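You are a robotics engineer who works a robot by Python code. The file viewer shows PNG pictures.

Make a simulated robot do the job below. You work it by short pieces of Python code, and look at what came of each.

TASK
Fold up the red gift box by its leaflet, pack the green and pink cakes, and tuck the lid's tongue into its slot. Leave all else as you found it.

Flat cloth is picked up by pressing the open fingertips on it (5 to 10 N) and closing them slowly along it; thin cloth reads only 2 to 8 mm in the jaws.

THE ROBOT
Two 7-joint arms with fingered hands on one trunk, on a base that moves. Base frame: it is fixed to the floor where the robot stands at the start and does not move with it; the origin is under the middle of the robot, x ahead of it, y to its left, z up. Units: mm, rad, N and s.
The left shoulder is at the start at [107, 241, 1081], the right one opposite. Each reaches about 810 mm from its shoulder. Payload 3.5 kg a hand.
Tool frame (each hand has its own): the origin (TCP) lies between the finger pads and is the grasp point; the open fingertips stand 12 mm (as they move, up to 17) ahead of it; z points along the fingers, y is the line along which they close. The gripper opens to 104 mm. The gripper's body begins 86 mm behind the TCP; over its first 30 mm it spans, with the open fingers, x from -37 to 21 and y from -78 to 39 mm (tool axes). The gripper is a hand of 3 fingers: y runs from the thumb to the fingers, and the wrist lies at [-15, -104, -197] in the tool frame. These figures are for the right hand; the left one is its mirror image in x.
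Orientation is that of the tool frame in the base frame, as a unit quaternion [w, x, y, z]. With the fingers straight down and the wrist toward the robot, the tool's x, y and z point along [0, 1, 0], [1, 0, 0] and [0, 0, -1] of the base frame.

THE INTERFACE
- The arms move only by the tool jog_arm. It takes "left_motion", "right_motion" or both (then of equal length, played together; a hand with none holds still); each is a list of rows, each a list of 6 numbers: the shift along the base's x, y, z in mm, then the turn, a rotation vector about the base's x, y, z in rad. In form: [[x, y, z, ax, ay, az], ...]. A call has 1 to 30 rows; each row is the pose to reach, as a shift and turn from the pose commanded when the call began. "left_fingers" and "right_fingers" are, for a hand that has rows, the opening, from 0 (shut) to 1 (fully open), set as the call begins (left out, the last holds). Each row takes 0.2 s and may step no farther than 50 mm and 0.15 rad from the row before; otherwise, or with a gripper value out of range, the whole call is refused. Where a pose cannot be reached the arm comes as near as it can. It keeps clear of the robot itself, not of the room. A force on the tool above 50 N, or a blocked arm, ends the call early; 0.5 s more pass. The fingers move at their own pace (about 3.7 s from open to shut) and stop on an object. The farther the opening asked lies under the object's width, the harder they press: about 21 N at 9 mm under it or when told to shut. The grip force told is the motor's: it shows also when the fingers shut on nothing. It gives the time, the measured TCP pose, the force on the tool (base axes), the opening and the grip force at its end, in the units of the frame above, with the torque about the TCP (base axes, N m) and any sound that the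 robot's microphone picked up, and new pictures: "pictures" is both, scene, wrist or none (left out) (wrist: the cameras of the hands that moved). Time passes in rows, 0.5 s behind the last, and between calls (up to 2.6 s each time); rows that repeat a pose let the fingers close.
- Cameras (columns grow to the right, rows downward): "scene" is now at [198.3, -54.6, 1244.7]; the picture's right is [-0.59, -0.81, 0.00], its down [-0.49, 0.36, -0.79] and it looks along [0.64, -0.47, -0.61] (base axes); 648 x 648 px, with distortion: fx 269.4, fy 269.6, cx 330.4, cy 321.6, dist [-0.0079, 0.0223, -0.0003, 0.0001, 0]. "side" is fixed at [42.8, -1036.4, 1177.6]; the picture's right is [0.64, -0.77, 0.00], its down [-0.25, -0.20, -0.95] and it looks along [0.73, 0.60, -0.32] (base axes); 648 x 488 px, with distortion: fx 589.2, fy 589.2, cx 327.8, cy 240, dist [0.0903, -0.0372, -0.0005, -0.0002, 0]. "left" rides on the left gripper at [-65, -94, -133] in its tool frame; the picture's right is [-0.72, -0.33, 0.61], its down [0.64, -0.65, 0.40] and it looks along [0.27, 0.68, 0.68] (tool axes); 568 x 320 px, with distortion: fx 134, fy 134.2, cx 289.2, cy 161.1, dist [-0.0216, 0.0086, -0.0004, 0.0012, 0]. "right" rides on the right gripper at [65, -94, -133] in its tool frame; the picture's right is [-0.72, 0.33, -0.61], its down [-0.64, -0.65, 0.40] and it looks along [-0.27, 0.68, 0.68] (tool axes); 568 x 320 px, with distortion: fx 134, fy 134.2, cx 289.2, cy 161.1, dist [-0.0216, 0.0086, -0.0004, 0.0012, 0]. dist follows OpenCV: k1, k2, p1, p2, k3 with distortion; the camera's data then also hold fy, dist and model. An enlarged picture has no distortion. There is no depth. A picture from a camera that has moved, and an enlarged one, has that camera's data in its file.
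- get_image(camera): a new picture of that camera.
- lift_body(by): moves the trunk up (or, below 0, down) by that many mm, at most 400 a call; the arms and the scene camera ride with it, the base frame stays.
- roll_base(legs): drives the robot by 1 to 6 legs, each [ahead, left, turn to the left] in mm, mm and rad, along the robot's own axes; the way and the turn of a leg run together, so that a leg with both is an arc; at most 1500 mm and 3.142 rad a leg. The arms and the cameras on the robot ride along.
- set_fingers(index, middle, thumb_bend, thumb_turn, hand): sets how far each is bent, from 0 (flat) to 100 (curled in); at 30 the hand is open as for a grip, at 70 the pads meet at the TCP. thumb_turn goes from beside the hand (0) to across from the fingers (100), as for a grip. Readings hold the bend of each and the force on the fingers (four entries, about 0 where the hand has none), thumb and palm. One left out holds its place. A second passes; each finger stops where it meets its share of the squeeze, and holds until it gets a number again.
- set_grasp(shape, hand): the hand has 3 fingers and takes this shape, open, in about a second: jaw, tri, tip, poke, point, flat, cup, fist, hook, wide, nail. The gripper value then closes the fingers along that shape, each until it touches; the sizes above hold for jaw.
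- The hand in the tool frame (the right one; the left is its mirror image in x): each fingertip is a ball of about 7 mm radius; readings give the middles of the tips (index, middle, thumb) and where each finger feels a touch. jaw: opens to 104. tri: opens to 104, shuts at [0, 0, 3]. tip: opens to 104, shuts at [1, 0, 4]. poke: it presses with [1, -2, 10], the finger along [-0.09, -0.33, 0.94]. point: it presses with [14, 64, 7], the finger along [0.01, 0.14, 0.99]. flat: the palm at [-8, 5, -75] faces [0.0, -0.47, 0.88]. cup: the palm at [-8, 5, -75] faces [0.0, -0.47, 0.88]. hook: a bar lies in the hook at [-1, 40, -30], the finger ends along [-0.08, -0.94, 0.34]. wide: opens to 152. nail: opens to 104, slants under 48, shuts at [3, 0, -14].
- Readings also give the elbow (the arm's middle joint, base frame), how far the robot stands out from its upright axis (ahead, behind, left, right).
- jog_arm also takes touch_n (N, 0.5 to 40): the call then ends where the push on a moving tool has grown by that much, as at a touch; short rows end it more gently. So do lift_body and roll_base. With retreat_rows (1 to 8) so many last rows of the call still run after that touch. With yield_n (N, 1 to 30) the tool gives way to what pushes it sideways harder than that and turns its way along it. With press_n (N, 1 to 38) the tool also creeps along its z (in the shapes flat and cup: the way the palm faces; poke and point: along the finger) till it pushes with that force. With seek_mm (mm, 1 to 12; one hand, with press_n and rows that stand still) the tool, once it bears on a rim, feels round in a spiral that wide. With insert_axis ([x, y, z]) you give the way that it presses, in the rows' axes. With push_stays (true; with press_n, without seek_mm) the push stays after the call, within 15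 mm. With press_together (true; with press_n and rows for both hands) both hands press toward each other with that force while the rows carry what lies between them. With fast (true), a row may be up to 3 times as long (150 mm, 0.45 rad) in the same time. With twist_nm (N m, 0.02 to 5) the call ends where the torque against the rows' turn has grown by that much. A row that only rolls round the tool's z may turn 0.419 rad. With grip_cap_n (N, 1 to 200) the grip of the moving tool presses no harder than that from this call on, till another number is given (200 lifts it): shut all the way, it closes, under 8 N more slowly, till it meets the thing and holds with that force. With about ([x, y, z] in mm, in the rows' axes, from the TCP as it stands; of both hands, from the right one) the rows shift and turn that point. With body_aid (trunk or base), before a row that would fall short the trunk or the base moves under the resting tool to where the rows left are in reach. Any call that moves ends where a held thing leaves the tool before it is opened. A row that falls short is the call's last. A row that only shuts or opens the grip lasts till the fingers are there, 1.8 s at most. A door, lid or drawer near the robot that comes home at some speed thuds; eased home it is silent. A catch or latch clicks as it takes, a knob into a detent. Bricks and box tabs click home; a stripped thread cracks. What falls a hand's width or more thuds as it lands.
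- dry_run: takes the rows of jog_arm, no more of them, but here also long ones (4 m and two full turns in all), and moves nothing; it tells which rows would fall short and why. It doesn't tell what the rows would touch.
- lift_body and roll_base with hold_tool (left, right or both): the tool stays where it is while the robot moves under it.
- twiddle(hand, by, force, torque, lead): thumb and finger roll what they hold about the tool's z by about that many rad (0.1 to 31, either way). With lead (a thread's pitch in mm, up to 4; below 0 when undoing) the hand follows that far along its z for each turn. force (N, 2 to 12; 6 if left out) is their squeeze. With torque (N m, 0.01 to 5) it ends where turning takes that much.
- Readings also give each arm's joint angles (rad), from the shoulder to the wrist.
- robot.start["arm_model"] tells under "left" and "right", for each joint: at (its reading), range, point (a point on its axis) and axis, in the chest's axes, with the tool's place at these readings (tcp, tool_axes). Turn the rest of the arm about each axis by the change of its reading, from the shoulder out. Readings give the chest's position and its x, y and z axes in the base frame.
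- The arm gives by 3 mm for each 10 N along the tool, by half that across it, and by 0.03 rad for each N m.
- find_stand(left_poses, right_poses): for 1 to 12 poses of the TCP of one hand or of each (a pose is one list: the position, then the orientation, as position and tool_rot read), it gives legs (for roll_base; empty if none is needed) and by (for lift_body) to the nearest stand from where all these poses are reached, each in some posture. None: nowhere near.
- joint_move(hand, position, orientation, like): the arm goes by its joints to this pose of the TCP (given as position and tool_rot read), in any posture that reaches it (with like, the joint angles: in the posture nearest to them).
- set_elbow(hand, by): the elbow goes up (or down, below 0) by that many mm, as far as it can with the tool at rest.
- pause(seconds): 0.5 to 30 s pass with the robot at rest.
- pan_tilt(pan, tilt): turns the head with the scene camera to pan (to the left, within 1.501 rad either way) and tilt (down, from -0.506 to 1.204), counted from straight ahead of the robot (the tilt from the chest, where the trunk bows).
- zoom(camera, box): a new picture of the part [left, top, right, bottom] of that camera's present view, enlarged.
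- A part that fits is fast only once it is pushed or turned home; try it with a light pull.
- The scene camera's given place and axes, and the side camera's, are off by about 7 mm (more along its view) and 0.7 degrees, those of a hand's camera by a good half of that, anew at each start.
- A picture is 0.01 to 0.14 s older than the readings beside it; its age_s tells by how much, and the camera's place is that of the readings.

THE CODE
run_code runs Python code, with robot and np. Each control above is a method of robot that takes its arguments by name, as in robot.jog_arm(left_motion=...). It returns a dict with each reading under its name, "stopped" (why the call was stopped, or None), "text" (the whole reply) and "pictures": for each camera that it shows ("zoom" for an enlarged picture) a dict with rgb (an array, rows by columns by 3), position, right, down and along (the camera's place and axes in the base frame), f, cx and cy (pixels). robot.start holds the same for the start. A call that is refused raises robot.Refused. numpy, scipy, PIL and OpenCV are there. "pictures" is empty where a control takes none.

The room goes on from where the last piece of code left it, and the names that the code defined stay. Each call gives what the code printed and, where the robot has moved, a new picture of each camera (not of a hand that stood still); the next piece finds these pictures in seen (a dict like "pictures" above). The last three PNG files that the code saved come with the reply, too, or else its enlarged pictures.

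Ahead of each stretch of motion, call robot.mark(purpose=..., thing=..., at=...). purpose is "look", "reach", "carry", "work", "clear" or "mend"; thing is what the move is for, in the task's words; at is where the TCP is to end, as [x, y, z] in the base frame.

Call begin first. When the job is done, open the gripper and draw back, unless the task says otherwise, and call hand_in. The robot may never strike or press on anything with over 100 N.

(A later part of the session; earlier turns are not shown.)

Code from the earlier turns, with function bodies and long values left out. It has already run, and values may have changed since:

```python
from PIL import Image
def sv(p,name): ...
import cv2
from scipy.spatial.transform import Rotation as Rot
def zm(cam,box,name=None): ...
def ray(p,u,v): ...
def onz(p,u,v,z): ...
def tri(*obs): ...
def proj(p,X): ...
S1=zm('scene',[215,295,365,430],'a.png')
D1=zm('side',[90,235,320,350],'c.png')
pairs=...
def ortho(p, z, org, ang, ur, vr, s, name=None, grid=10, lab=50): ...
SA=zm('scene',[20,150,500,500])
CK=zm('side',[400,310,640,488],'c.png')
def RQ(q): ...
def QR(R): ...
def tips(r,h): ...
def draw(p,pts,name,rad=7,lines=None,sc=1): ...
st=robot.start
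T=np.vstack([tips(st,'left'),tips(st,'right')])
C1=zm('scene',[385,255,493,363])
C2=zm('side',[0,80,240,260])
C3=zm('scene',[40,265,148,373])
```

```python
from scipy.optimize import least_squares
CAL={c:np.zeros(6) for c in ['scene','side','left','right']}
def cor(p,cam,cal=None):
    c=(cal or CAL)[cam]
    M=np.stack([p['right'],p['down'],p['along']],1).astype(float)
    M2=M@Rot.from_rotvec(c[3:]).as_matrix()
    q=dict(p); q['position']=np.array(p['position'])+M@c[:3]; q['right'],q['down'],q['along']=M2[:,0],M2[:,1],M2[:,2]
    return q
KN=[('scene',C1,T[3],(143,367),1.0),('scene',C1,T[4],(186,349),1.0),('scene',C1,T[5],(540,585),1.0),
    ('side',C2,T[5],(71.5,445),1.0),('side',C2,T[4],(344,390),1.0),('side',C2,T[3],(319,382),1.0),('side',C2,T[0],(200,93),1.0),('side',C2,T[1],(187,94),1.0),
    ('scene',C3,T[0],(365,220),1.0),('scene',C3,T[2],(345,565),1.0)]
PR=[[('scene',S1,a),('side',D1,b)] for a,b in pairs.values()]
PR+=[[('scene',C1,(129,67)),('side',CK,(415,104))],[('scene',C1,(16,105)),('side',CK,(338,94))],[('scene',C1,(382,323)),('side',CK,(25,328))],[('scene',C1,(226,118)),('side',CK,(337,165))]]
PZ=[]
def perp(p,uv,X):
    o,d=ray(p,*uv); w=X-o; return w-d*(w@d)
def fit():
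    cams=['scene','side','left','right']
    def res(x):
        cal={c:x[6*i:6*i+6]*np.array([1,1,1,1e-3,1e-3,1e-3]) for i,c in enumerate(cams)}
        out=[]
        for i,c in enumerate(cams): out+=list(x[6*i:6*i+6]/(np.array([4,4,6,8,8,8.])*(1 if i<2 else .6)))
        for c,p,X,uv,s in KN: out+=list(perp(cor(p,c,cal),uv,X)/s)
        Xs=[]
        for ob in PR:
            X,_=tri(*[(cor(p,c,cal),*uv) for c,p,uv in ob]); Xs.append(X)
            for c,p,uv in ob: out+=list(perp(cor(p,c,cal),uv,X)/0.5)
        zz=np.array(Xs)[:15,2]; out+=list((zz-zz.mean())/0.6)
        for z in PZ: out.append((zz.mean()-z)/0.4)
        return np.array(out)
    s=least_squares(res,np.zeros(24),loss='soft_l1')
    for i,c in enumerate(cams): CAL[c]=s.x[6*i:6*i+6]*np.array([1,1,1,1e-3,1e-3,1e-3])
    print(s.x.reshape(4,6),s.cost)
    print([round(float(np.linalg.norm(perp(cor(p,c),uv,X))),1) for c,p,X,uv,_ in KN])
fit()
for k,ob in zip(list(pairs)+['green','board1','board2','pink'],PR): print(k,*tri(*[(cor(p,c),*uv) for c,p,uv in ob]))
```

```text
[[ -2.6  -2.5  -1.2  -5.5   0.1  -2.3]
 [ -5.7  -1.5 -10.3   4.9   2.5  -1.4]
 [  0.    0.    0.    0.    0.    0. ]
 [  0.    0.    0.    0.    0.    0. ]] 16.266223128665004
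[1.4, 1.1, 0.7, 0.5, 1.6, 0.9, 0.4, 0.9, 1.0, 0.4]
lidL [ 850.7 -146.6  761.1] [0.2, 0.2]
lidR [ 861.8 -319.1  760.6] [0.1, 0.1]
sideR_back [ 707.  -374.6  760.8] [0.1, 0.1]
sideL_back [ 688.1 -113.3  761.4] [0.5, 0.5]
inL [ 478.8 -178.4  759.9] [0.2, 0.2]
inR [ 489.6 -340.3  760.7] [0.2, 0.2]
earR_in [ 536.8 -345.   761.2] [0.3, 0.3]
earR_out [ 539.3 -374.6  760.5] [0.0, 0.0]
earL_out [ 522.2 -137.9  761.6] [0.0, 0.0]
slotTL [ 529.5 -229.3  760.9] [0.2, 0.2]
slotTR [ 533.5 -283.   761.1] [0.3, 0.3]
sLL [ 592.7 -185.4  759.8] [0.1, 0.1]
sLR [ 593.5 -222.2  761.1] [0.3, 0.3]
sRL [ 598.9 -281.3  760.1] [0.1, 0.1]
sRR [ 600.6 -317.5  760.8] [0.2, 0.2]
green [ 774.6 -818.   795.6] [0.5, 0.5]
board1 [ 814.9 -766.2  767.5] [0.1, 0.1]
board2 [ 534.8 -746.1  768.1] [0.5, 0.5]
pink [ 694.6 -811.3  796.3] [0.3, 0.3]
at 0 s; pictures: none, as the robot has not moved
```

```python
S1c=cor(S1,'scene'); SAc=cor(SA,'scene'); D1c=cor(D1,'side')
im=ortho(S1c,760.8,(585,-252.4),0.068,(-120,310),(-150,150),3,'a.png')
im=ortho(SAc,758.3,(0,0),0,(400,1100),(-950,350),0.9,'b.png',grid=50,lab=100)
AM=robot.start['arm_model']
def fk(h,q,chest):
    m=AM[h]; R=np.eye(3); t=np.zeros(3); pts=[]
    for i in range(7):
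        p=np.array(m['point'][i]);a=np.array(m['axis'][i]);a=a/np.linalg.norm(a)
        pts.append(R@p+t)
        Ri=Rot.from_rotvec(a*(q[i]-m['at'][i])).as_matrix()
        t=t+R@(p-Ri@p); R=R@Ri
    cp,cR=chest
    A=np.array(m['tool_axes']).T
    return cp+cR@(R@np.array(m['tcp'])+t), cR@R@A, cp+np.array(pts)@cR.T
def chest_of(r): return np.array(r['chest position']),np.array(r['chest axes']).T
for h in ['left','right']:
    p,R,pts=fk(h,st[h+'_joint angles'],chest_of(st)); print(p,st[h+'_position']); print(np.round(R,2)); print(pts)
def Rdown(yaw=0,pitch=0,roll=0):
    # yaw about vertical; pitch>0 : fingers swing forward (wrist lower); roll about the forward axis
    R0=Rot.from_matrix(np.array([[0,1,0],[1,0,0],[0,0,-1.]]).T)
    return Rot.from_euler('z',yaw)*Rot.from_euler('x',roll)*Rot.from_euler('y',-pitch)*R0
def pose(p,R): return [float(a) for a in p]+QR(R)
r=robot.find_stand(left_poses=[pose([660,-200,770],Rdown(-0.8)),pose([640,-140,765],Rdown(-1.5)),pose([830,-200,770],Rdown(-0.6))],
   right_poses=[pose([650,-360,765],Rdown(1.64)),pose([865,-235,765],Rdown(0.07)),pose([520,-260,750],Rdown(0.07)),pose([590,-250,790],Rdown(0.07))])
print(r['text'])
r=robot.find_stand(right_poses=[pose([650,-360,765],Rdown(1.64)),pose([865,-235,765],Rdown(0.07)),pose([520,-260,750],Rdown(0.07)),pose([775,-818,783],Rdown(-1.2))])
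print(r['text'])
```

```text
[ 533.3   17.9 1061.4] [533.9, 18.5, 1062.4]
[[-0.  1. -0.]
 [ 1.  0.  0.]
 [ 0. -0. -1.]]
[[ 107.8  173.3 1080.5]
 [ 107.8  240.3 1080.5]
 [ 196.7  256.5 1085.6]
 [ 407.6  270.2 1112.5]
 [ 433.8  195.1 1162. ]
 [ 429.1   32.6 1258.8]
 [ 462.1   32.7 1214.9]]
[ 364.7 -388.4  973.1] [363.1, -387.9, 972.9]
[[-0.  1. -0.]
 [ 1.  0. -0.]
 [-0. -0. -1.]]
[[ 107.8 -173.7 1080.5]
 [ 107.8 -240.7 1080.5]
 [  98.  -323.4 1045.2]
 [  96.5 -526.1  979.6]
 [ 159.2 -502.9 1045. ]
 [ 260.4 -403.5 1170.3]
 [ 293.5 -403.5 1126.4]]
legs: [[300.0, -75.0, 0.0], [0.0, 0.0, -0.262]]
by: 100.0
legs: [[150.0, -375.0, 0.0], [0.0, 0.0, 0.524]]
by: 0.0
at 0 s; pictures: scene, side, a.png, b.png
```

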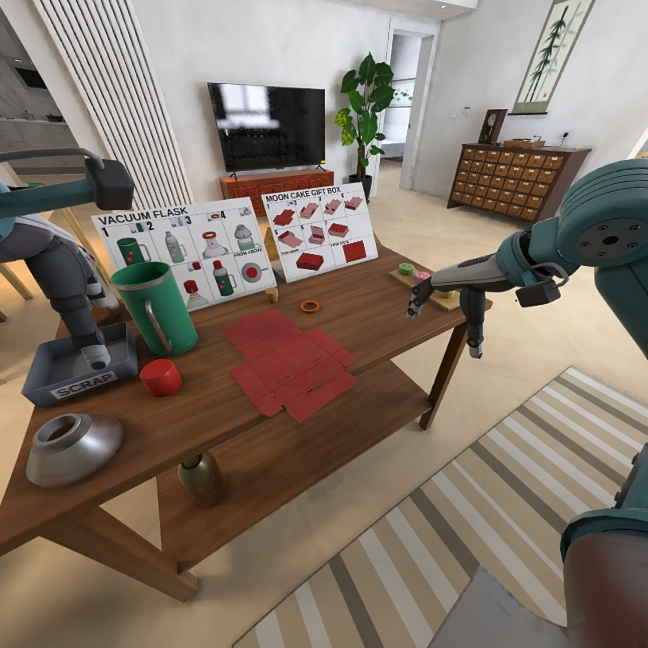

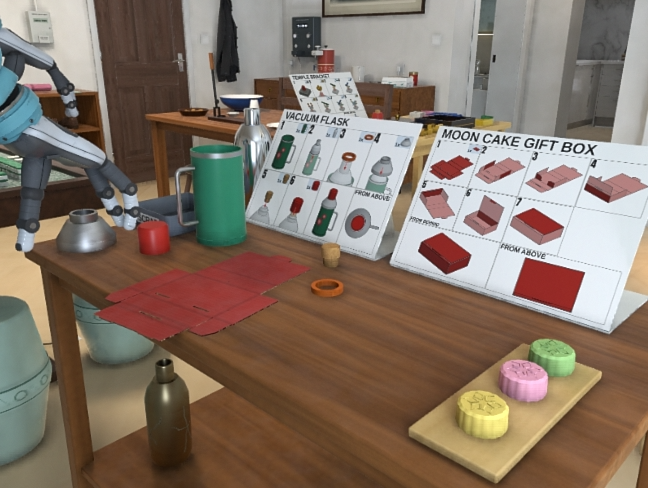

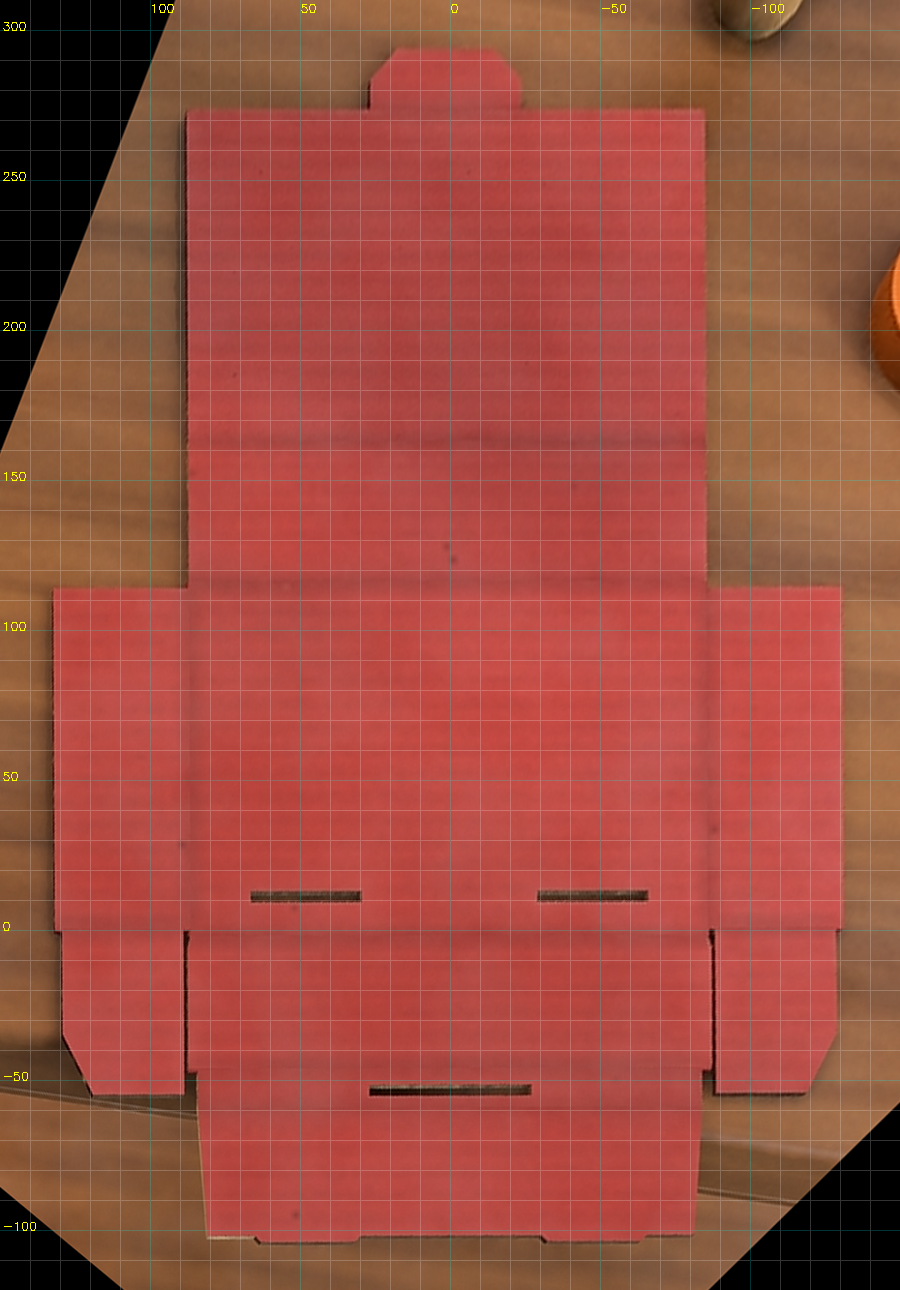

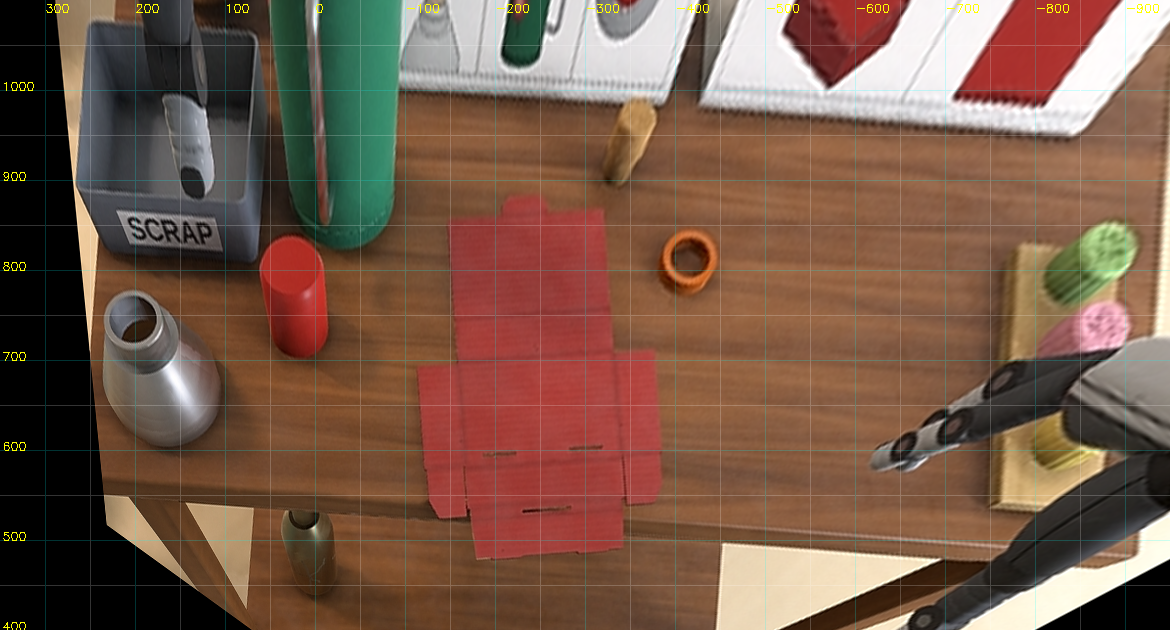

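```python
LAST=dict(robot.start)
def cur(h): return np.array(LAST[h+'_position'],float),RQ(LAST[h+'_tool_rot'])
def row(h,p,R,ref=None):
    p0,R0=ref or cur(h); return [float(a) for a in np.r_[np.array(p)-p0,(R*R0.inv()).as_rotvec()]]
def virt(p,R,stand):
    bx,by,bh=stand; x,y,hh=LAST['robot x, y, heading']
    Q=Rot.from_euler('z',hh-bh); return Q.apply(np.array(p,float)-[bx,by,0])+[x,y,0],Q*R
tests={'side':([650,-355,765],Rdown(1.64)),'ear':([555,-300,780],Rdown(1.64,0.2)),'front20':([495,-260,755],Rdown(0.07,0.35)),'front20y':([495,-280,755],Rdown(0.6,0.35)),'front0':([495,-260,750],Rdown(0.07,0.)),
'tongue':([865,-235,765],Rdown(0.07,-0.1)),'green':([775,-818,783],Rdown(-1.3)),'pinch':([590,-252,780],Rdown(0.07))}
for stand in [(80,-286,0.068),(130,-283,0.068),(190,-279,0.068)]:
    print(stand)
    for k,(p,R) in tests.items():
        r=robot.dry_run(right_motion=[row('right',*virt(p,R,stand))]); print('  ',k,r['text'][:300].replace('\n',' | '))
```

```text
(80, -286, 0.068)
   side every row is in reach | right fingertips at the last pose, as now bent (base frame): [[563.0, -49.0, 762.0], [580.0, -48.0, 761.0], [569.0, -166.0, 763.0]]
   ear right hand would fall short: row 1 (row 1: joint 4 at its end (1 is at the shoulder); short by 373.0 mm and 1.431 rad; another posture of the arm reaches the last pose; with body_aid the robot looks for a place from which the rows are in reach) | right fingertips at the last pose, as now bent (base fr
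   front20 right hand would fall short: row 1 (row 1: joint 4 at its end (1 is at the shoulder); short by 439.0 mm and 0.349 rad; another posture of the arm reaches the last pose; with body_aid the robot looks for a place from which the rows are in reach) | right fingertips at the last pose, as now bent (base fr
   front20y right hand would fall short: row 1 (row 1: joint 4 at its end (1 is at the shoulder); short by 419.0 mm and 0.611 rad; another posture of the arm reaches the last pose; with body_aid the robot looks for a place from which the rows are in reach) | right fingertips at the last pose, as now bent (base fr
   front0 right hand would fall short: row 1 (row 1: joint 4 at its end (1 is at the shoulder); short by 438.0 mm and 0.0 rad; another posture of the arm reaches the last pose; with body_aid the robot looks for a place from which the rows are in reach) | right fingertips at the last pose, as now bent (base fram
   tongue right hand would fall short: row 1 (row 1: joint 1, 2 at its end (1 is at the shoulder); short by 235.0 mm and 0.035 rad; the last pose is in reach with the trunk moved by -150.0 mm; with body_aid the robot looks for a place from which the rows are in reach) | right fingertips at the last pose, as now
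   green every row is in reach | right fingertips at the last pose, as now bent (base frame): [[681.0, -633.0, 780.0], [665.0, -637.0, 779.0], [651.0, -520.0, 781.0]]
   pinch right hand would fall short: row 1 (row 1: joint 4 at its end (1 is at the shoulder); short by 446.0 mm and 0.0 rad; another posture of the arm reaches the last pose; with body_aid the robot looks for a place from which the rows are in reach) | right fingertips at the last pose, as now bent (base fram
(130, -283, 0.068)
   side every row is in reach | right fingertips at the last pose, as now bent (base frame): [[513.0, -49.0, 762.0], [530.0, -48.0, 761.0], [519.0, -166.0, 763.0]]
   ear right hand would fall short: row 1 (row 1: joint 4 at its end (1 is at the shoulder); short by 375.0 mm and 1.484 rad; another posture of the arm reaches the last pose; with body_aid the robot looks for a place from which the rows are in reach) | right fingertips at the last pose, as now bent (base fr
   front20 right hand would fall short: row 1 (row 1: joint 4 at its end (1 is at the shoulder); short by 437.0 mm and 0.349 rad; the last pose is in reach with the trunk moved by 100.0 mm; with body_aid the robot looks for a place from which the rows are in reach) | right fingertips at the last pose, as now ben
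   front20y right hand would fall short: row 1 (row 1: joint 4 at its end (1 is at the shoulder); short by 418.0 mm and 0.611 rad; another posture of the arm reaches the last pose; with body_aid the robot looks for a place from which the rows are in reach) | right fingertips at the last pose, as now bent (base fr
   front0 right hand would fall short: row 1 (row 1: joint 4 at its end (1 is at the shoulder); short by 439.0 mm and 0.0 rad; another posture of the arm reaches the last pose; with body_aid the robot looks for a place from which the rows are in reach) | right fingertips at the last pose, as now bent (base fram
   tongue right hand would fall short: row 1 (row 1: joint 1, 2 at its end (1 is at the shoulder); short by 205.0 mm and 0.035 rad; the last pose is in reach with the trunk moved by -150.0 mm; with body_aid the robot looks for a place from which the rows are in reach) | right fingertips at the last pose, as now
   green every row is in reach | right fingertips at the last pose, as now bent (base frame): [[631.0, -633.0, 780.0], [615.0, -637.0, 779.0], [601.0, -519.0, 781.0]]
   pinch right hand would fall short: row 1 (row 1: joint 4 at its end (1 is at the shoulder); short by 433.0 mm and 0.0 rad; another posture of the arm reaches the last pose; with body_aid the robot looks for a place from which the rows are in reach) | right fingertips at the last pose, as now bent (base fram
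(190, -279, 0.068)
   side every row is in reach | right fingertips at the last pose, as now bent (base frame): [[453.0, -49.0, 762.0], [470.0, -48.0, 761.0], [459.0, -166.0, 763.0]]
   ear right hand would fall short: row 1 (row 1: joint 4 at its end (1 is at the shoulder); short by 379.0 mm and 1.518 rad; another posture of the arm reaches the last pose; with body_aid the robot looks for a place from which the rows are in reach) | right fingertips at the last pose, as now bent (base fr
   front20 right hand would fall short: row 1 (row 1: joint 4 at its end (1 is at the shoulder); short by 441.0 mm and 0.349 rad; the last pose is in reach with the trunk moved by 150.0 mm; with body_aid the robot looks for a place from which the rows are in reach) | right fingertips at the last pose, as now ben
   front20y right hand would fall short: row 1 (row 1: joint 4 at its end (1 is at the shoulder); short by 423.0 mm and 0.611 rad; the last pose is in reach with the trunk moved by 100.0 mm; with body_aid the robot looks for a place from which the rows are in reach) | right fingertips at the last pose, as now ben
   front0 right hand would fall short: row 1 (row 1: joint 4 at its end (1 is at the shoulder); short by 442.0 mm and 0.0 rad; the last pose is in reach with the trunk moved by 150.0 mm; with body_aid the robot looks for a place from which the rows are in reach) | right fingertips at the last pose, as now bent 
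   tongue right hand would fall short: row 1 (row 1: joint 1, 2 at its end (1 is at the shoulder); short by 173.0 mm and 0.035 rad; another posture of the arm reaches the last pose; with body_aid the robot looks for a place from which the rows are in reach) | right fingertips at the last pose, as now bent (base
   green every row is in reach | right fingertips at the last pose, as now bent (base frame): [[571.0, -633.0, 780.0], [554.0, -637.0, 779.0], [541.0, -519.0, 781.0]]
   pinch right hand would fall short: row 1 (row 1: joint 4 at its end (1 is at the shoulder); short by 425.0 mm and 0.0 rad; another posture of the arm reaches the last pose; with body_aid the robot looks for a place from which the rows are in reach) | right fingertips at the last pose, as now bent (base fram
at 0 s; pictures: scene, side
```

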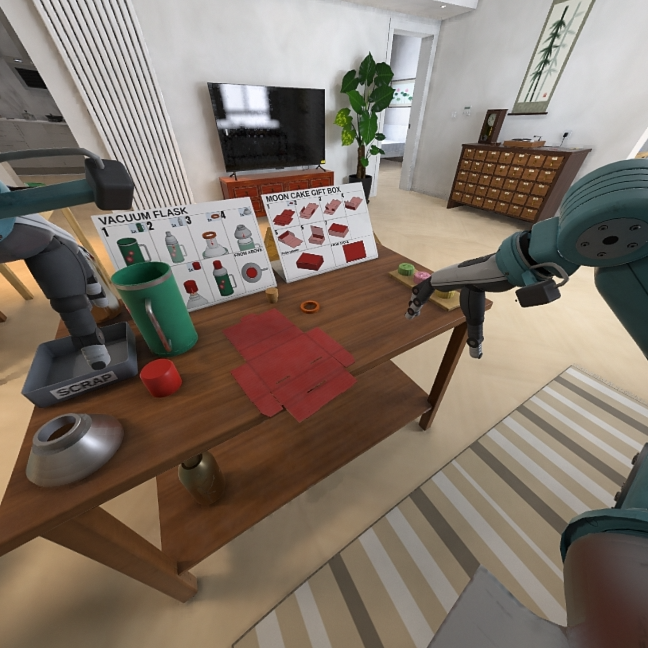

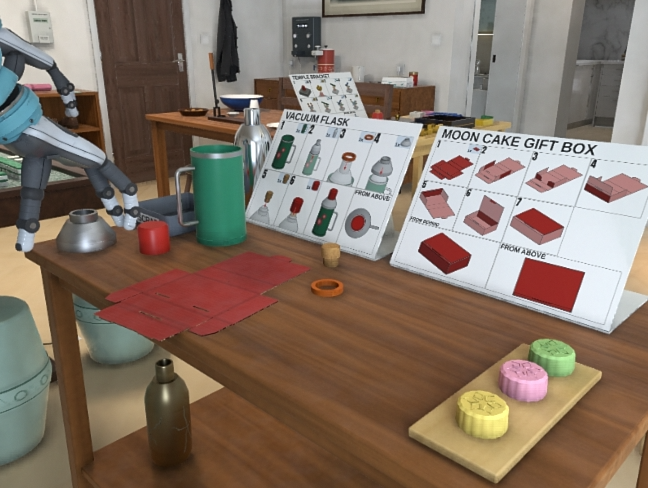

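```python
def short(r): return r['text'].split('\n')[0].split('; with body_aid')[0][:330]
for stand in [(80,-286,0.068),(130,-283,0.068),(190,-279,0.068)]:
    print(stand)
    for k,(p,R) in tests.items():
        r=robot.dry_run(right_motion=[row('right',[500,-300,930],Rdown(0.5)),row('right',*virt([650,-355,820],Rdown(1.64),stand)),row('right',*virt(p,R,stand))]); print('  ',k,short(r))
    for k,(p,R) in {'side':([640,-145,765],Rdown(-1.5)),'hold':([660,-210,765],Rdown(-1.5)),'ear':([555,-200,780],Rdown(-1.5,0.2)),'lid':([830,-200,770],Rdown(-0.6))}.items():
        r=robot.dry_run(left_motion=[row('left',*virt([660,-200,820],Rdown(-1.5),stand)),row('left',*virt(p,R,stand))]); print('  L',k,short(r))
```

```text
(80, -286, 0.068)
   side every row is in reach
   ear every row is in reach
   front20 every row is in reach
   front20y every row is in reach
   front0 every row is in reach
   tongue right hand would fall short: row 3 (row 3: the arm is stretched; short by 63.0 mm and 0.384 rad; the last pose is in reach with the trunk moved by -150.0 mm
   green every row is in reach
   pinch every row is in reach
  L side every row is in reach
  L hold every row is in reach
  L ear every row is in reach
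  L lid left hand would fall short: row 2 (row 2: the arm is stretched; short by 31.0 mm and 0.157 rad; the last pose is in reach with the trunk moved by -150.0 mm
(130, -283, 0.068)
   side every row is in reach
   ear every row is in reach
   front20 right hand would fall short: row 3 (row 3: the arm would meet the robot's body; short by 34.0 mm and 0.279 rad; the last pose is in reach with the trunk moved by 100.0 mm
   front20y every row is in reach
   front0 every row is in reach
   tongue right hand would fall short: row 3 (row 3: the arm is stretched; short by 19.0 mm and 0.105 rad; the last pose is in reach with the trunk moved by -150.0 mm
   green every row is in reach
   pinch every row is in reach
  L side every row is in reach
  L hold every row is in reach
  L ear every row is in reach
  L lid every row is in reach
(190, -279, 0.068)
   side every row is in reach
   ear every row is in reach
   front20 right hand would fall short: row 3 (row 3: joint 1, 2, 4 at its end (1 is at the shoulder); short by 99.0 mm and 0.82 rad; the last pose is in reach with the trunk moved by 150.0 mm
   front20y right hand would fall short: row 3 (row 3: joint 4 at its end (1 is at the shoulder); short by 75.0 mm and 0.454 rad; the last pose is in reach with the trunk moved by 100.0 mm
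   front0 right hand would fall short: row 3 (row 3: the arm would meet the robot's body; short by 63.0 mm and 0.506 rad; the last pose is in reach with the trunk moved by 150.0 mm
   tongue every row is in reach
   green every row is in reach
   pinch every row is in reach
  L side every row is in reach
  L hold every row is in reach
  L ear every row is in reach
  L lid every row is in reach
at 0 s; pictures: scene, side
```

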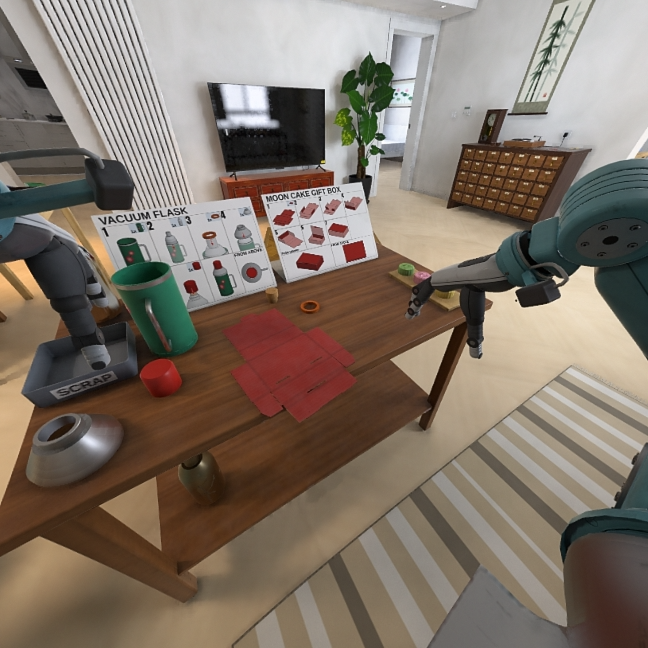

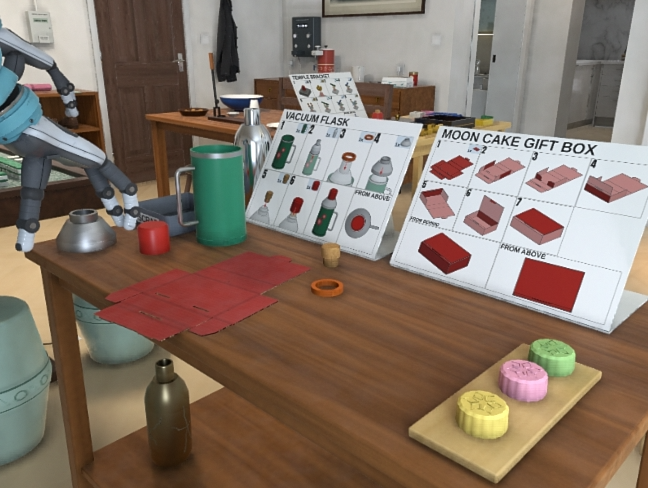

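```python
def upd(r,show=True):
    LAST.update({k:v for k,v in r.items() if k not in('pictures',)})
    if show: print(r['text'])
    return r
robot.mark(purpose='reach',thing='red gift box',at=[648,-229,1062])
r=upd(robot.roll_base(legs=[[106,-287,0.066]]),False); print(r['stopped'])
r=upd(robot.pan_tilt(pan=0.0,tilt=1.0))
S3=zm('scene',[230,200,430,400],'a.png')
```

```text
None
t: 3.7
left_position: [644.1, -221.1, 1061.3]
left_tool_rot: [0.0, 0.68, 0.733, 0.0]
left_force: [0.0, -0.3, -0.6]
left_wrist_torque: [0.01, -0.01, 0.03]
left_grip_width: 103.7
left_grasp_force: 0.0
left_shape: jaw
left_bend: [30.0, 30.0, 30.0, 97.0]
left_finger forces: [0.0, 0.0, 0.1, 0.0, 0.0, 0.1]
left_fingertips: [[-5.8, 58.9, 2.6], [10.9, 59.2, 4.4], [0.0, -58.9, 2.0]]
left_joint angles: [1.874, 0.18, -1.026, 1.721, 1.002, -2.011, 1.248]
left_elbow: [502.8, 22.3, 1113.7]
right_position: [507.2, -639.5, 972.6]
right_tool_rot: [0.0, 0.68, 0.733, 0.0]
right_force: [-0.1, 0.1, 0.5]
right_wrist_torque: [-0.01, -0.03, 0.01]
right_grip_width: 103.4
right_grasp_force: 0.1
right_shape: jaw
right_bend: [30.0, 30.0, 30.0, 97.0]
right_finger forces: [0.0, 0.0, 0.0, 0.0, 0.0, 0.1]
right_fingertips: [[5.9, 57.9, 3.3], [-11.2, 58.9, 4.0], [-0.3, -58.3, 2.2]]
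right_joint angles: [-0.024, 1.154, 0.977, 2.492, 1.433, -1.78, 0.565]
right_elbow: [247.8, -796.1, 979.7]
trunk travel left (down, up): [-179.0, 575.0]
robot x, y, heading: [117.7, -276.3, 0.079]
stands out: [608.0, 240.0, 334.0, 598.0]
chest position: [202.2, -272.2, 1084.8]
chest axes: [[0.9672, 0.0715, -0.2439], [-0.0737, 0.9973, 0.0], [0.2432, 0.018, 0.9698]]
head pan, tilt: [-0.002, 1.0]
at 4 s; pictures: scene, right, left, side, a.png
```

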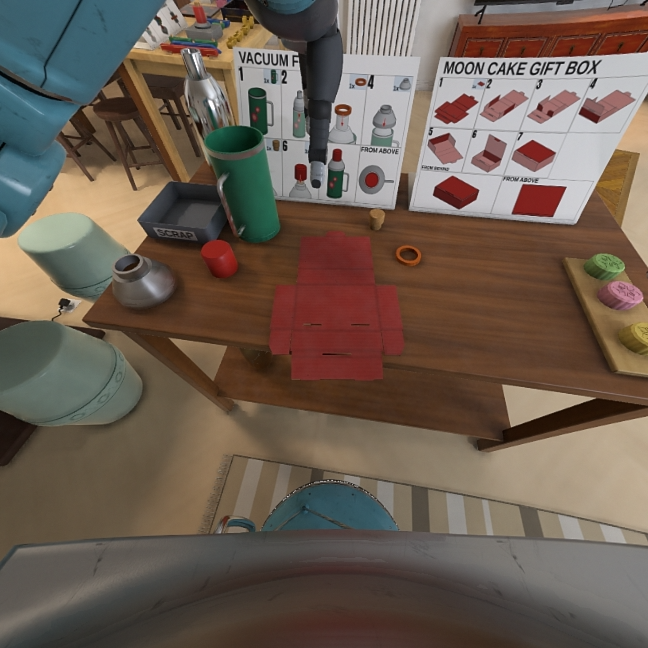

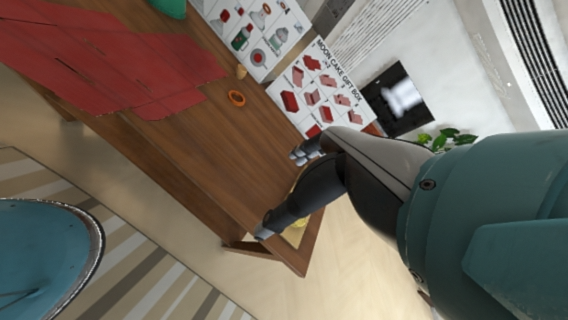

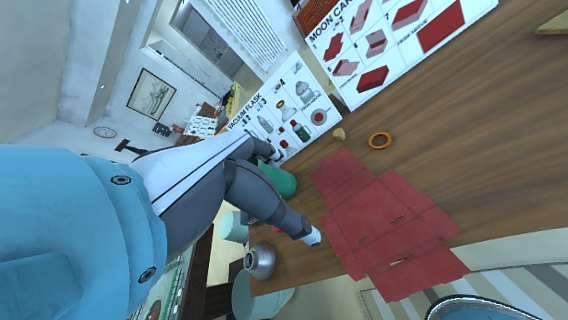

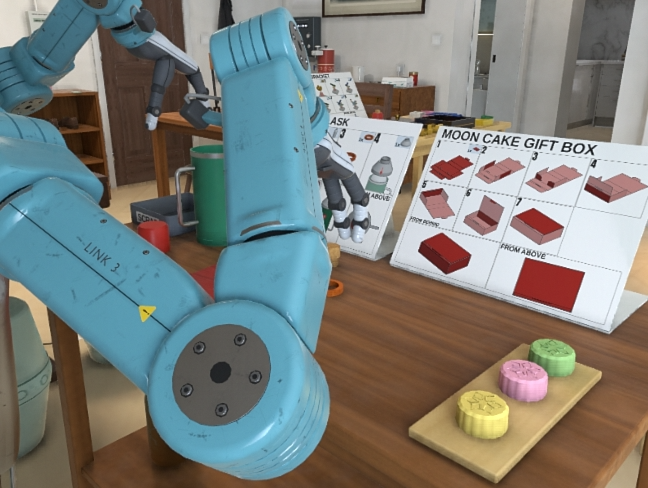

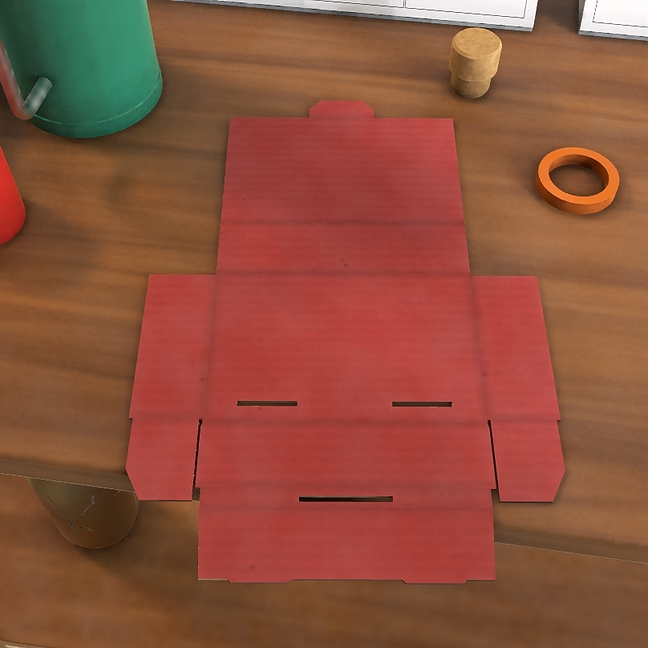

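```python
L1=zm('left',[270,140,540,310]); draw(L1,None,'a.png',sc=2)
R1=zm('right',[0,0,260,146]); draw(R1,None,'b.png',sc=2)
s3={'lidL':(230.5,118),'lidR':(453.5,118.5),'sideR_back':(538.5,277),'sideL_back':(148.5,275),'inL':(198,579.5),'inR':(495.5,579.5),'earR_in':(499.5,501.5),'earR_out':(552.5,501.5),'earL_out':(138.5,500),
'slotTL':(299.5,499),'slotTR':(393,499),'sLL':(237.5,403.5),'sLR':(297,403.5),'sRL':(392.5,404),'sRR':(452,404.5)}
for k,ob in zip(pairs,PR):
    X,_=tri(*[(cor(p,c),*uv) for c,p,uv in ob]); print(k,X,onz(cor(S3,'scene'),*s3[k],760.8),(proj(L1,X)[0]+.5)*2,(proj(R1,X)[0]+.5)*2)
    ob.append(('scene',S3,s3[k]))
print(S3['position'])
```

```text
lidL [ 850.7 -146.6  761.1] [ 849.9 -147.8  760.8] [225.1 130.6] [779.7 152.6]
lidR [ 861.8 -319.1  760.6] [ 862.5 -320.7  760.8] [359.   24.5] [963.6 333.3]
sideR_back [ 707.  -374.6  760.8] [ 706.9 -377.5  760.8] [537.8 108. ] [872.4 434.6]
sideL_back [ 688.1 -113.3  761.4] [ 688.7 -113.2  760.8] [262.7 292.5] [468.3  81.9]
inL [ 478.8 -178.4  759.9] [ 477.1 -179.6  760.8] [511.7 604.2] [-137.7  171.9]
inR [ 489.6 -340.3  760.7] [ 489.2 -341.9  760.8] [825.1 486.1] [384.7 517. ]
earR_in [ 536.8 -345.   761.2] [ 536.5 -345.6  760.8] [732.5 373.8] [533.3 485.8]
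earR_out [ 539.3 -374.6  760.5] [ 538.8 -376.1  760.8] [790.7 345.7] [597.4 531.4]
earL_out [ 522.2 -137.9  761.6] [ 521.9 -138.1  760.8] [400.2 527. ] [-37.9  76. ]
slotTL [ 529.5 -229.3  760.9] [ 529.5 -230.6  760.8] [530.5 464.8] [250.6 281.3]
slotTR [ 533.5 -283.   761.1] [ 533.5 -284.4  760.8] [617.6 423.8] [392.1 381.8]
sLL [ 592.7 -185.4  759.8] [ 591.2 -186.6  760.8] [401.6 378.2] [359.6 194.1]
sLR [ 593.5 -222.2  761.1] [ 593.9 -223.2  760.8] [448.3 355.6] [436.3 256.5]
sRL [ 598.9 -281.3  760.1] [ 598.  -282.   760.8] [526.7 309.9] [561.7 353.8]
sRR [ 600.6 -317.5  760.8] [ 600.4 -318.6  760.8] [580.1 282.1] [628.  406.7]
[ 311.3 -263.7 1215.9]
at 4 s; pictures: a.png, b.png
```

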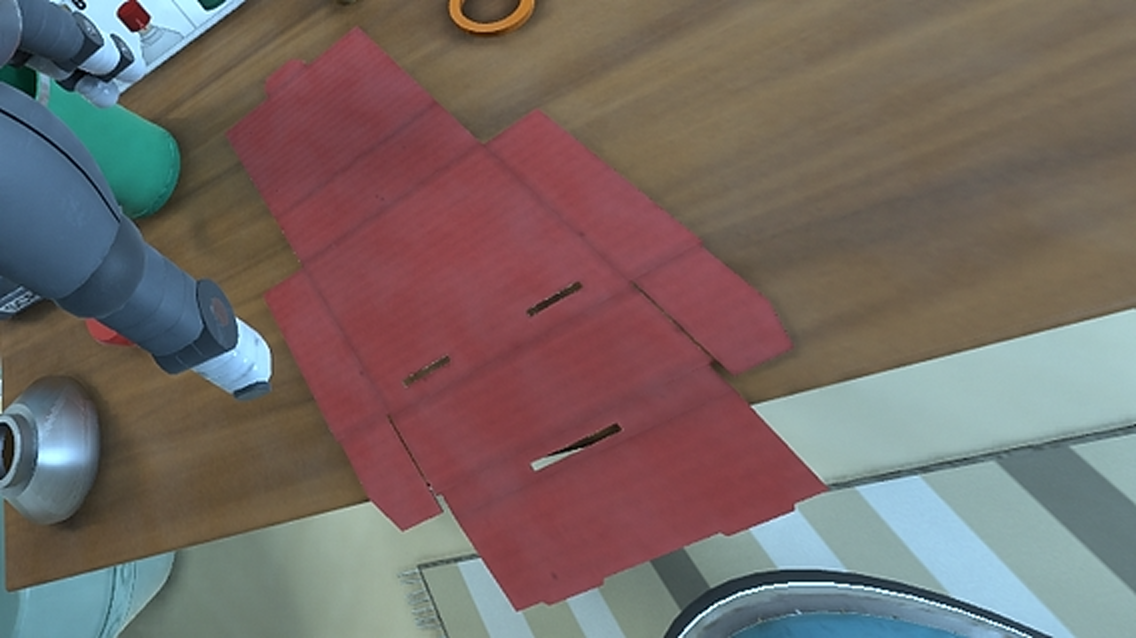

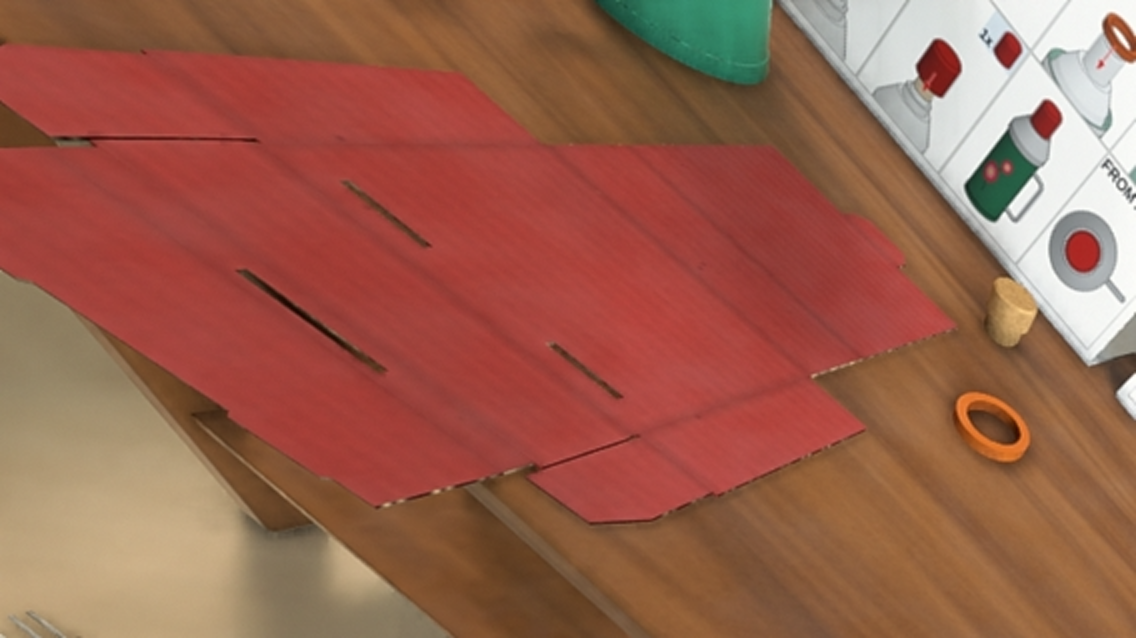

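```python
l1={'lidL':(227,133),'lidR':(358,26),'sideR_back':(537,108),'sideL_back':(265,294),'inL':(517,611),'inR':(829,490),'earR_in':(734,375),'earR_out':(792,347),'earL_out':(404,531),'slotTL':(532,467),'slotTR':(620,427),'sLL':(404,383),'sLR':(450,359),'sRL':(528,313),'sRR':(581,285)}
r1={'lidL':(772,146),'lidR':(956,327),'sideR_back':(864,429),'sideL_back':(460,72),'inR':(378,505),'earR_in':(529,475),'earR_out':(591,521),'slotTL':(240,270),'slotTR':(382,370),'sLL':(344,181),'sLR':(428,245),'sRL':(550,344),'sRR':(620,396)}
for k,ob in zip(pairs,PR):
    if k in l1: ob.append(('left',L1,tuple(np.array(l1[k])/2-.25)))
    if k in r1: ob.append(('right',R1,tuple(np.array(r1[k])/2-.25)))
fit()
PP={}
for k,ob in zip(list(pairs)+['green','board1','board2','pink'],PR):
    PP[k],e=tri(*[(cor(p,c),*uv) for c,p,uv in ob]); print(k,PP[k],e)
from scipy.spatial.transform import Slerp
BOX=dict(o=np.array([585,-252.4]),a=0.068,z=758.3)
def B(u,v,h=0):
    c,s=np.cos(BOX['a']),np.sin(BOX['a']); return np.array([BOX['o'][0]+c*u-s*v,BOX['o'][1]+s*u+c*v,BOX['z']+h])
def toB(X):
    X=np.array(X,float); c,s=np.cos(BOX['a']),np.sin(BOX['a']); d=X-np.r_[BOX['o'],BOX['z']]
    return np.stack([c*d[...,0]+s*d[...,1],-s*d[...,0]+c*d[...,1],d[...,2]],-1)
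def RB(yaw=0,pitch=0,roll=0): return Rdown(BOX['a']+np.radians(yaw),np.radians(pitch),np.radians(roll))
for k in pairs: print(k,toB(PP[k]))
CMD={h:cur(h) for h in ['left','right']}
def seglen(W,step,astep): return [max(np.linalg.norm(b[0]-a[0])/step,(b[1]*a[1].inv()).magnitude()/astep,1e-6) for a,b in zip(W[:-1],W[1:])]
def sample(W,n,step,astep,ease):
    s=np.r_[0,np.cumsum(seglen(W,step,astep))]
    t=np.arange(1,n+1)/n
    if ease: t=0.5*t+0.5*(0.5-0.5*np.cos(np.pi*t))
    t=np.clip(t*s[-1],0,s[-1])
    P=np.array([w[0] for w in W]); Rs=Slerp(s,Rot.concatenate([w[1] for w in W]))(t)
    return [(np.array([np.interp(x,s,P[:,i]) for i in range(3)]),Rs[j]) for j,x in enumerate(t)]
def brief(hs=('left','right')):
    for h in hs:
        r=LAST; print(h,'tcp',toB(r[h+'_position']),'cmd',toB(CMD[h][0]),'F',r[h+'_force'],'w',r[h+'_grip_width'],'ff',r[h+'_finger forces'],'tips',toB(tips(r,h)).round(1).tolist())
def go(left=None,right=None,step=32,astep=0.11,ease=True,dry=False,hold=0,n=None,show=False,**kw):
    Ws={h:[CMD[h]]+[(np.array(p,float),R) for p,R in w] for h,w in (('left',left),('right',right)) if w is not None}
    n=n or max(1,int(np.ceil(max(sum(seglen(W,step,astep)) for W in Ws.values()))))
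    S={h:sample(W,n,step,astep,ease) for h,W in Ws.items()}
    for h in S: S[h]+= [S[h][-1]]*hold
    assert n+hold<=30,n
    args={h+'_motion':[row(h,p,R,CMD[h]) for p,R in S[h]] for h in S}
    if dry:
        print(n,'rows',short(robot.dry_run(**args))); return
    r=upd(robot.jog_arm(**args,**kw),show)
    for h in S:
        CMD[h]=cur(h) if (r['stopped'] or 'press_n' in kw or 'yield_n' in kw) else S[h][-1]
    if not show:
        print('t',r['t'],'stopped:',r['stopped'],[l for l in r['text'].split('\n') if not l.startswith(('left_','right_','t:','trunk','robot x','stands','chest','head'))]); brief()
    return r
Lh=[(B(95,58,40),RB(-90))]; Rh=[(B(-10,-250,190),RB(35)),(B(35,-112,40),RB(90))]
go(Lh,Rh,dry=True)
```

```text
[[ -3.3  -1.9   0.3  -3.4   2.1  -3.8]
 [ -4.3  -2.8 -12.5   4.1   2.6  -2.7]
 [  1.4  -3.6  -1.2   2.2  -2.8   5.8]
 [  4.    4.2  -4.7  -3.3  10.   -2.4]] 48.978959237486634
[1.5, 0.6, 0.9, 0.6, 2.3, 1.6, 0.2, 0.6, 2.2, 0.9]
lidL [ 850.5 -148.7  761.1] [0.4, 0.3, 0.5, 0.7, 0.3]
lidR [ 862.4 -320.5  761.2] [0.7, 0.1, 0.5, 0.5, 0.3]
sideR_back [ 707.5 -376.5  761. ] [0.4, 0.5, 1.2, 1.2, 1.2]
sideL_back [ 688.7 -114.8  761.2] [0.3, 0.8, 0.9, 1.0, 0.4]
inL [ 478.3 -180.   760.3] [0.6, 0.5, 0.4, 0.5]
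inR [ 489.9 -341.7  761. ] [0.3, 0.1, 0.3, 0.4, 0.2]
earR_in [ 537.7 -346.2  761.1] [0.4, 0.6, 0.6, 0.3, 0.8]
earR_out [ 539.9 -376.   760.7] [0.1, 0.2, 0.3, 0.2, 0.2]
earL_out [ 522.2 -139.4  761.8] [0.3, 0.1, 0.3, 0.4]
slotTL [ 529.9 -230.7  760.9] [0.3, 0.4, 0.4, 0.4, 0.5]
slotTR [ 533.7 -284.3  761.5] [0.3, 0.2, 0.3, 0.1, 0.2]
sLL [ 592.1 -186.8  760.4] [0.3, 0.7, 0.2, 0.3, 0.6]
sLR [ 593.9 -223.5  761.5] [0.5, 0.1, 0.2, 0.4, 0.5]
sRL [ 598.8 -282.4  760.4] [0.4, 0.4, 0.2, 0.1, 0.7]
sRR [ 600.9 -318.6  761.3] [0.3, 0.3, 0.2, 0.4, 0.5]
green [ 775.4 -820.1  796.6] [0.6, 0.6]
board1 [ 815.7 -768.1  768.4] [0.1, 0.1]
board2 [ 535.6 -747.9  768.8] [0.6, 0.6]
pink [ 695.5 -813.3  797.2] [0.2, 0.2]
lidL [271.9  85.5   2.8]
lidR [272.2 -86.8   2.9]
sideR_back [ 113.8 -132.1    2.7]
sideL_back [112.8 130.2   2.9]
inL [-101.5   79.5    2. ]
inR [-100.9  -82.7    2.7]
earR_in [-53.6 -90.4   2.8]
earR_out [ -53.4 -120.2    2.4]
earL_out [-55.  117.    3.5]
slotTL [-53.5  25.4   2.6]
slotTR [-53.3 -28.4   3.2]
sLL [11.5 64.9  2.1]
sLR [10.8 28.2  3.2]
sRL [ 11.8 -30.9   2.1]
sRR [ 11.4 -67.1   3. ]
15 rows every row is in reach
at 4 s; pictures: scene, side
```

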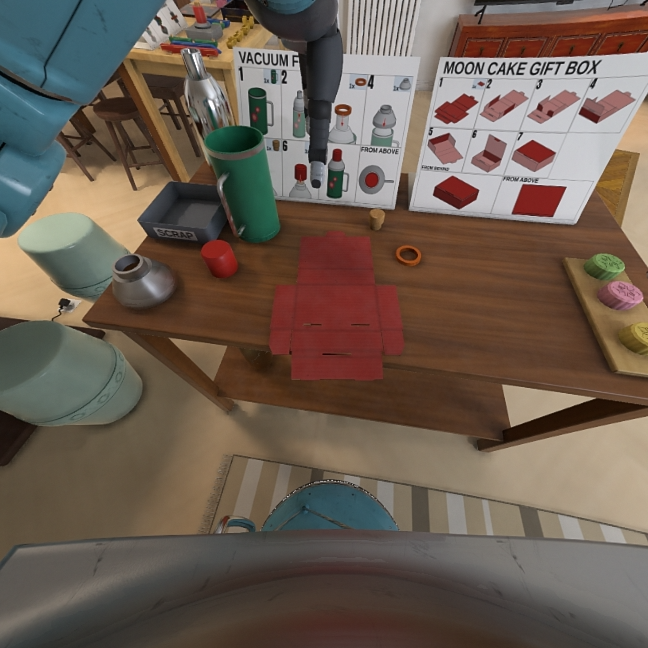

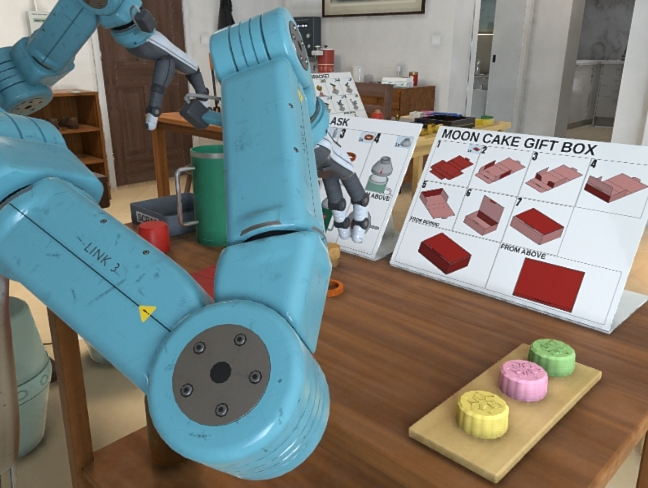

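```python
BOX['o']=np.array([585.1,-253.4]); BOX['z']=758.5
sd0=cor(robot.start['pictures']['side'],'side'); sc1=cor(seen['scene'],'scene'); SC1=seen['scene']
print('flask top',tri((sd0,217,150),(sc1,235,140)),'handle',tri((sd0,179,172),(sc1,220,183)))
robot.mark(purpose='reach',thing='red gift box: floor and right side wall',at=list(B(35,-112,40)))
upd(robot.set_grasp(shape='nail',hand='left'),False); upd(robot.set_grasp(shape='nail',hand='right'),False)
Lh=[(B(92,55,35),RB(-90))]; Rh=[(B(-10,-250,190),RB(35)),(B(35,-112,35),RB(90))]
r=go(Lh,Rh,left_fingers=0.40,right_fingers=0.40,show=True); brief()
Z=zm('scene',[230,200,450,420]); draw(cor(Z,'scene'),np.vstack([tips(LAST,'left'),tips(LAST,'right')]),'a.png',sc=1.5)
```

```text
flask top (array([877.8, -33.1, 962.9]), [0.3, 0.3]) handle (array([786.4, -17.9, 927.8]), [1.6, 1.6])
t: 9.1
left_position: [672.8, -191.2, 792.5]
left_tool_rot: [0.002, 0.999, 0.035, 0.0]
left_force: [0.3, -0.2, 0.0]
left_wrist_torque: [0.02, 0.0, -0.02]
left_grip_width: 41.5
left_grasp_force: 0.1
left_shape: nail
left_bend: [64.0, 93.0, 42.0, 100.0]
left_finger forces: [0.0, 0.0, 0.1, 0.0, 0.0, 0.1]
left_fingertips: [[-1.4, 27.9, -14.4], [8.9, -4.1, -47.1], [-0.9, -28.8, -14.4]]
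left_joint angles: [1.368, 0.408, -1.14, 1.353, 1.569, -1.229, -0.803]
left_elbow: [462.2, 86.6, 967.2]
right_position: [627.7, -360.9, 794.0]
right_tool_rot: [0.0, -0.035, 0.999, 0.0]
right_force: [-0.4, 0.3, -0.2]
right_wrist_torque: [0.02, -0.02, 0.0]
right_grip_width: 42.2
right_grasp_force: 0.0
right_shape: nail
right_bend: [63.0, 93.0, 41.0, 100.0]
right_finger forces: [0.1, 0.0, 0.0, 0.1, 0.0, 0.0]
right_fingertips: [[1.5, 27.1, -14.4], [-8.9, -4.0, -47.7], [0.7, -28.9, -15.2]]
right_joint angles: [-1.141, 2.449, 1.012, 1.712, 2.258, -0.653, -1.004]
right_elbow: [496.1, -668.1, 1110.1]
left joints allow a turn about the tool's z of: [1.047, -3.665]
right joints allow a turn about the tool's z of: [0.349, -0.349]
trunk travel left (down, up): [-179.0, 575.0]
robot x, y, heading: [111.6, -278.4, 0.072]
stands out: [629.0, 240.0, 412.0, 491.0]
chest position: [201.9, -272.3, 1085.0]
chest axes: [[0.9673, 0.0715, -0.2435], [-0.0737, 0.9973, 0.0001], [0.2428, 0.0179, 0.9699]]
head pan, tilt: [-0.002, 1.0]
left tcp [91.7 56.1 34. ] cmd [92. 55. 35.] F [0.3, -0.2, 0.0] w 41.5 ff [0.0, 0.0, 0.1, 0.0, 0.0, 0.1] tips [[90.4, 28.3, 48.5], [100.6, 60.4, 81.1], [90.8, 85.0, 48.3]]
right tcp [  35.2 -110.1   35.5] cmd [  35. -112.   35.] F [-0.4, 0.3, -0.2] w 42.2 ff [0.1, 0.0, 0.0, 0.1, 0.0, 0.0] tips [[33.6, -83.0, 49.9], [44.1, -114.1, 83.2], [34.6, -139.0, 50.7]]
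at 9 s; pictures: scene, right, left, side, a.png
```

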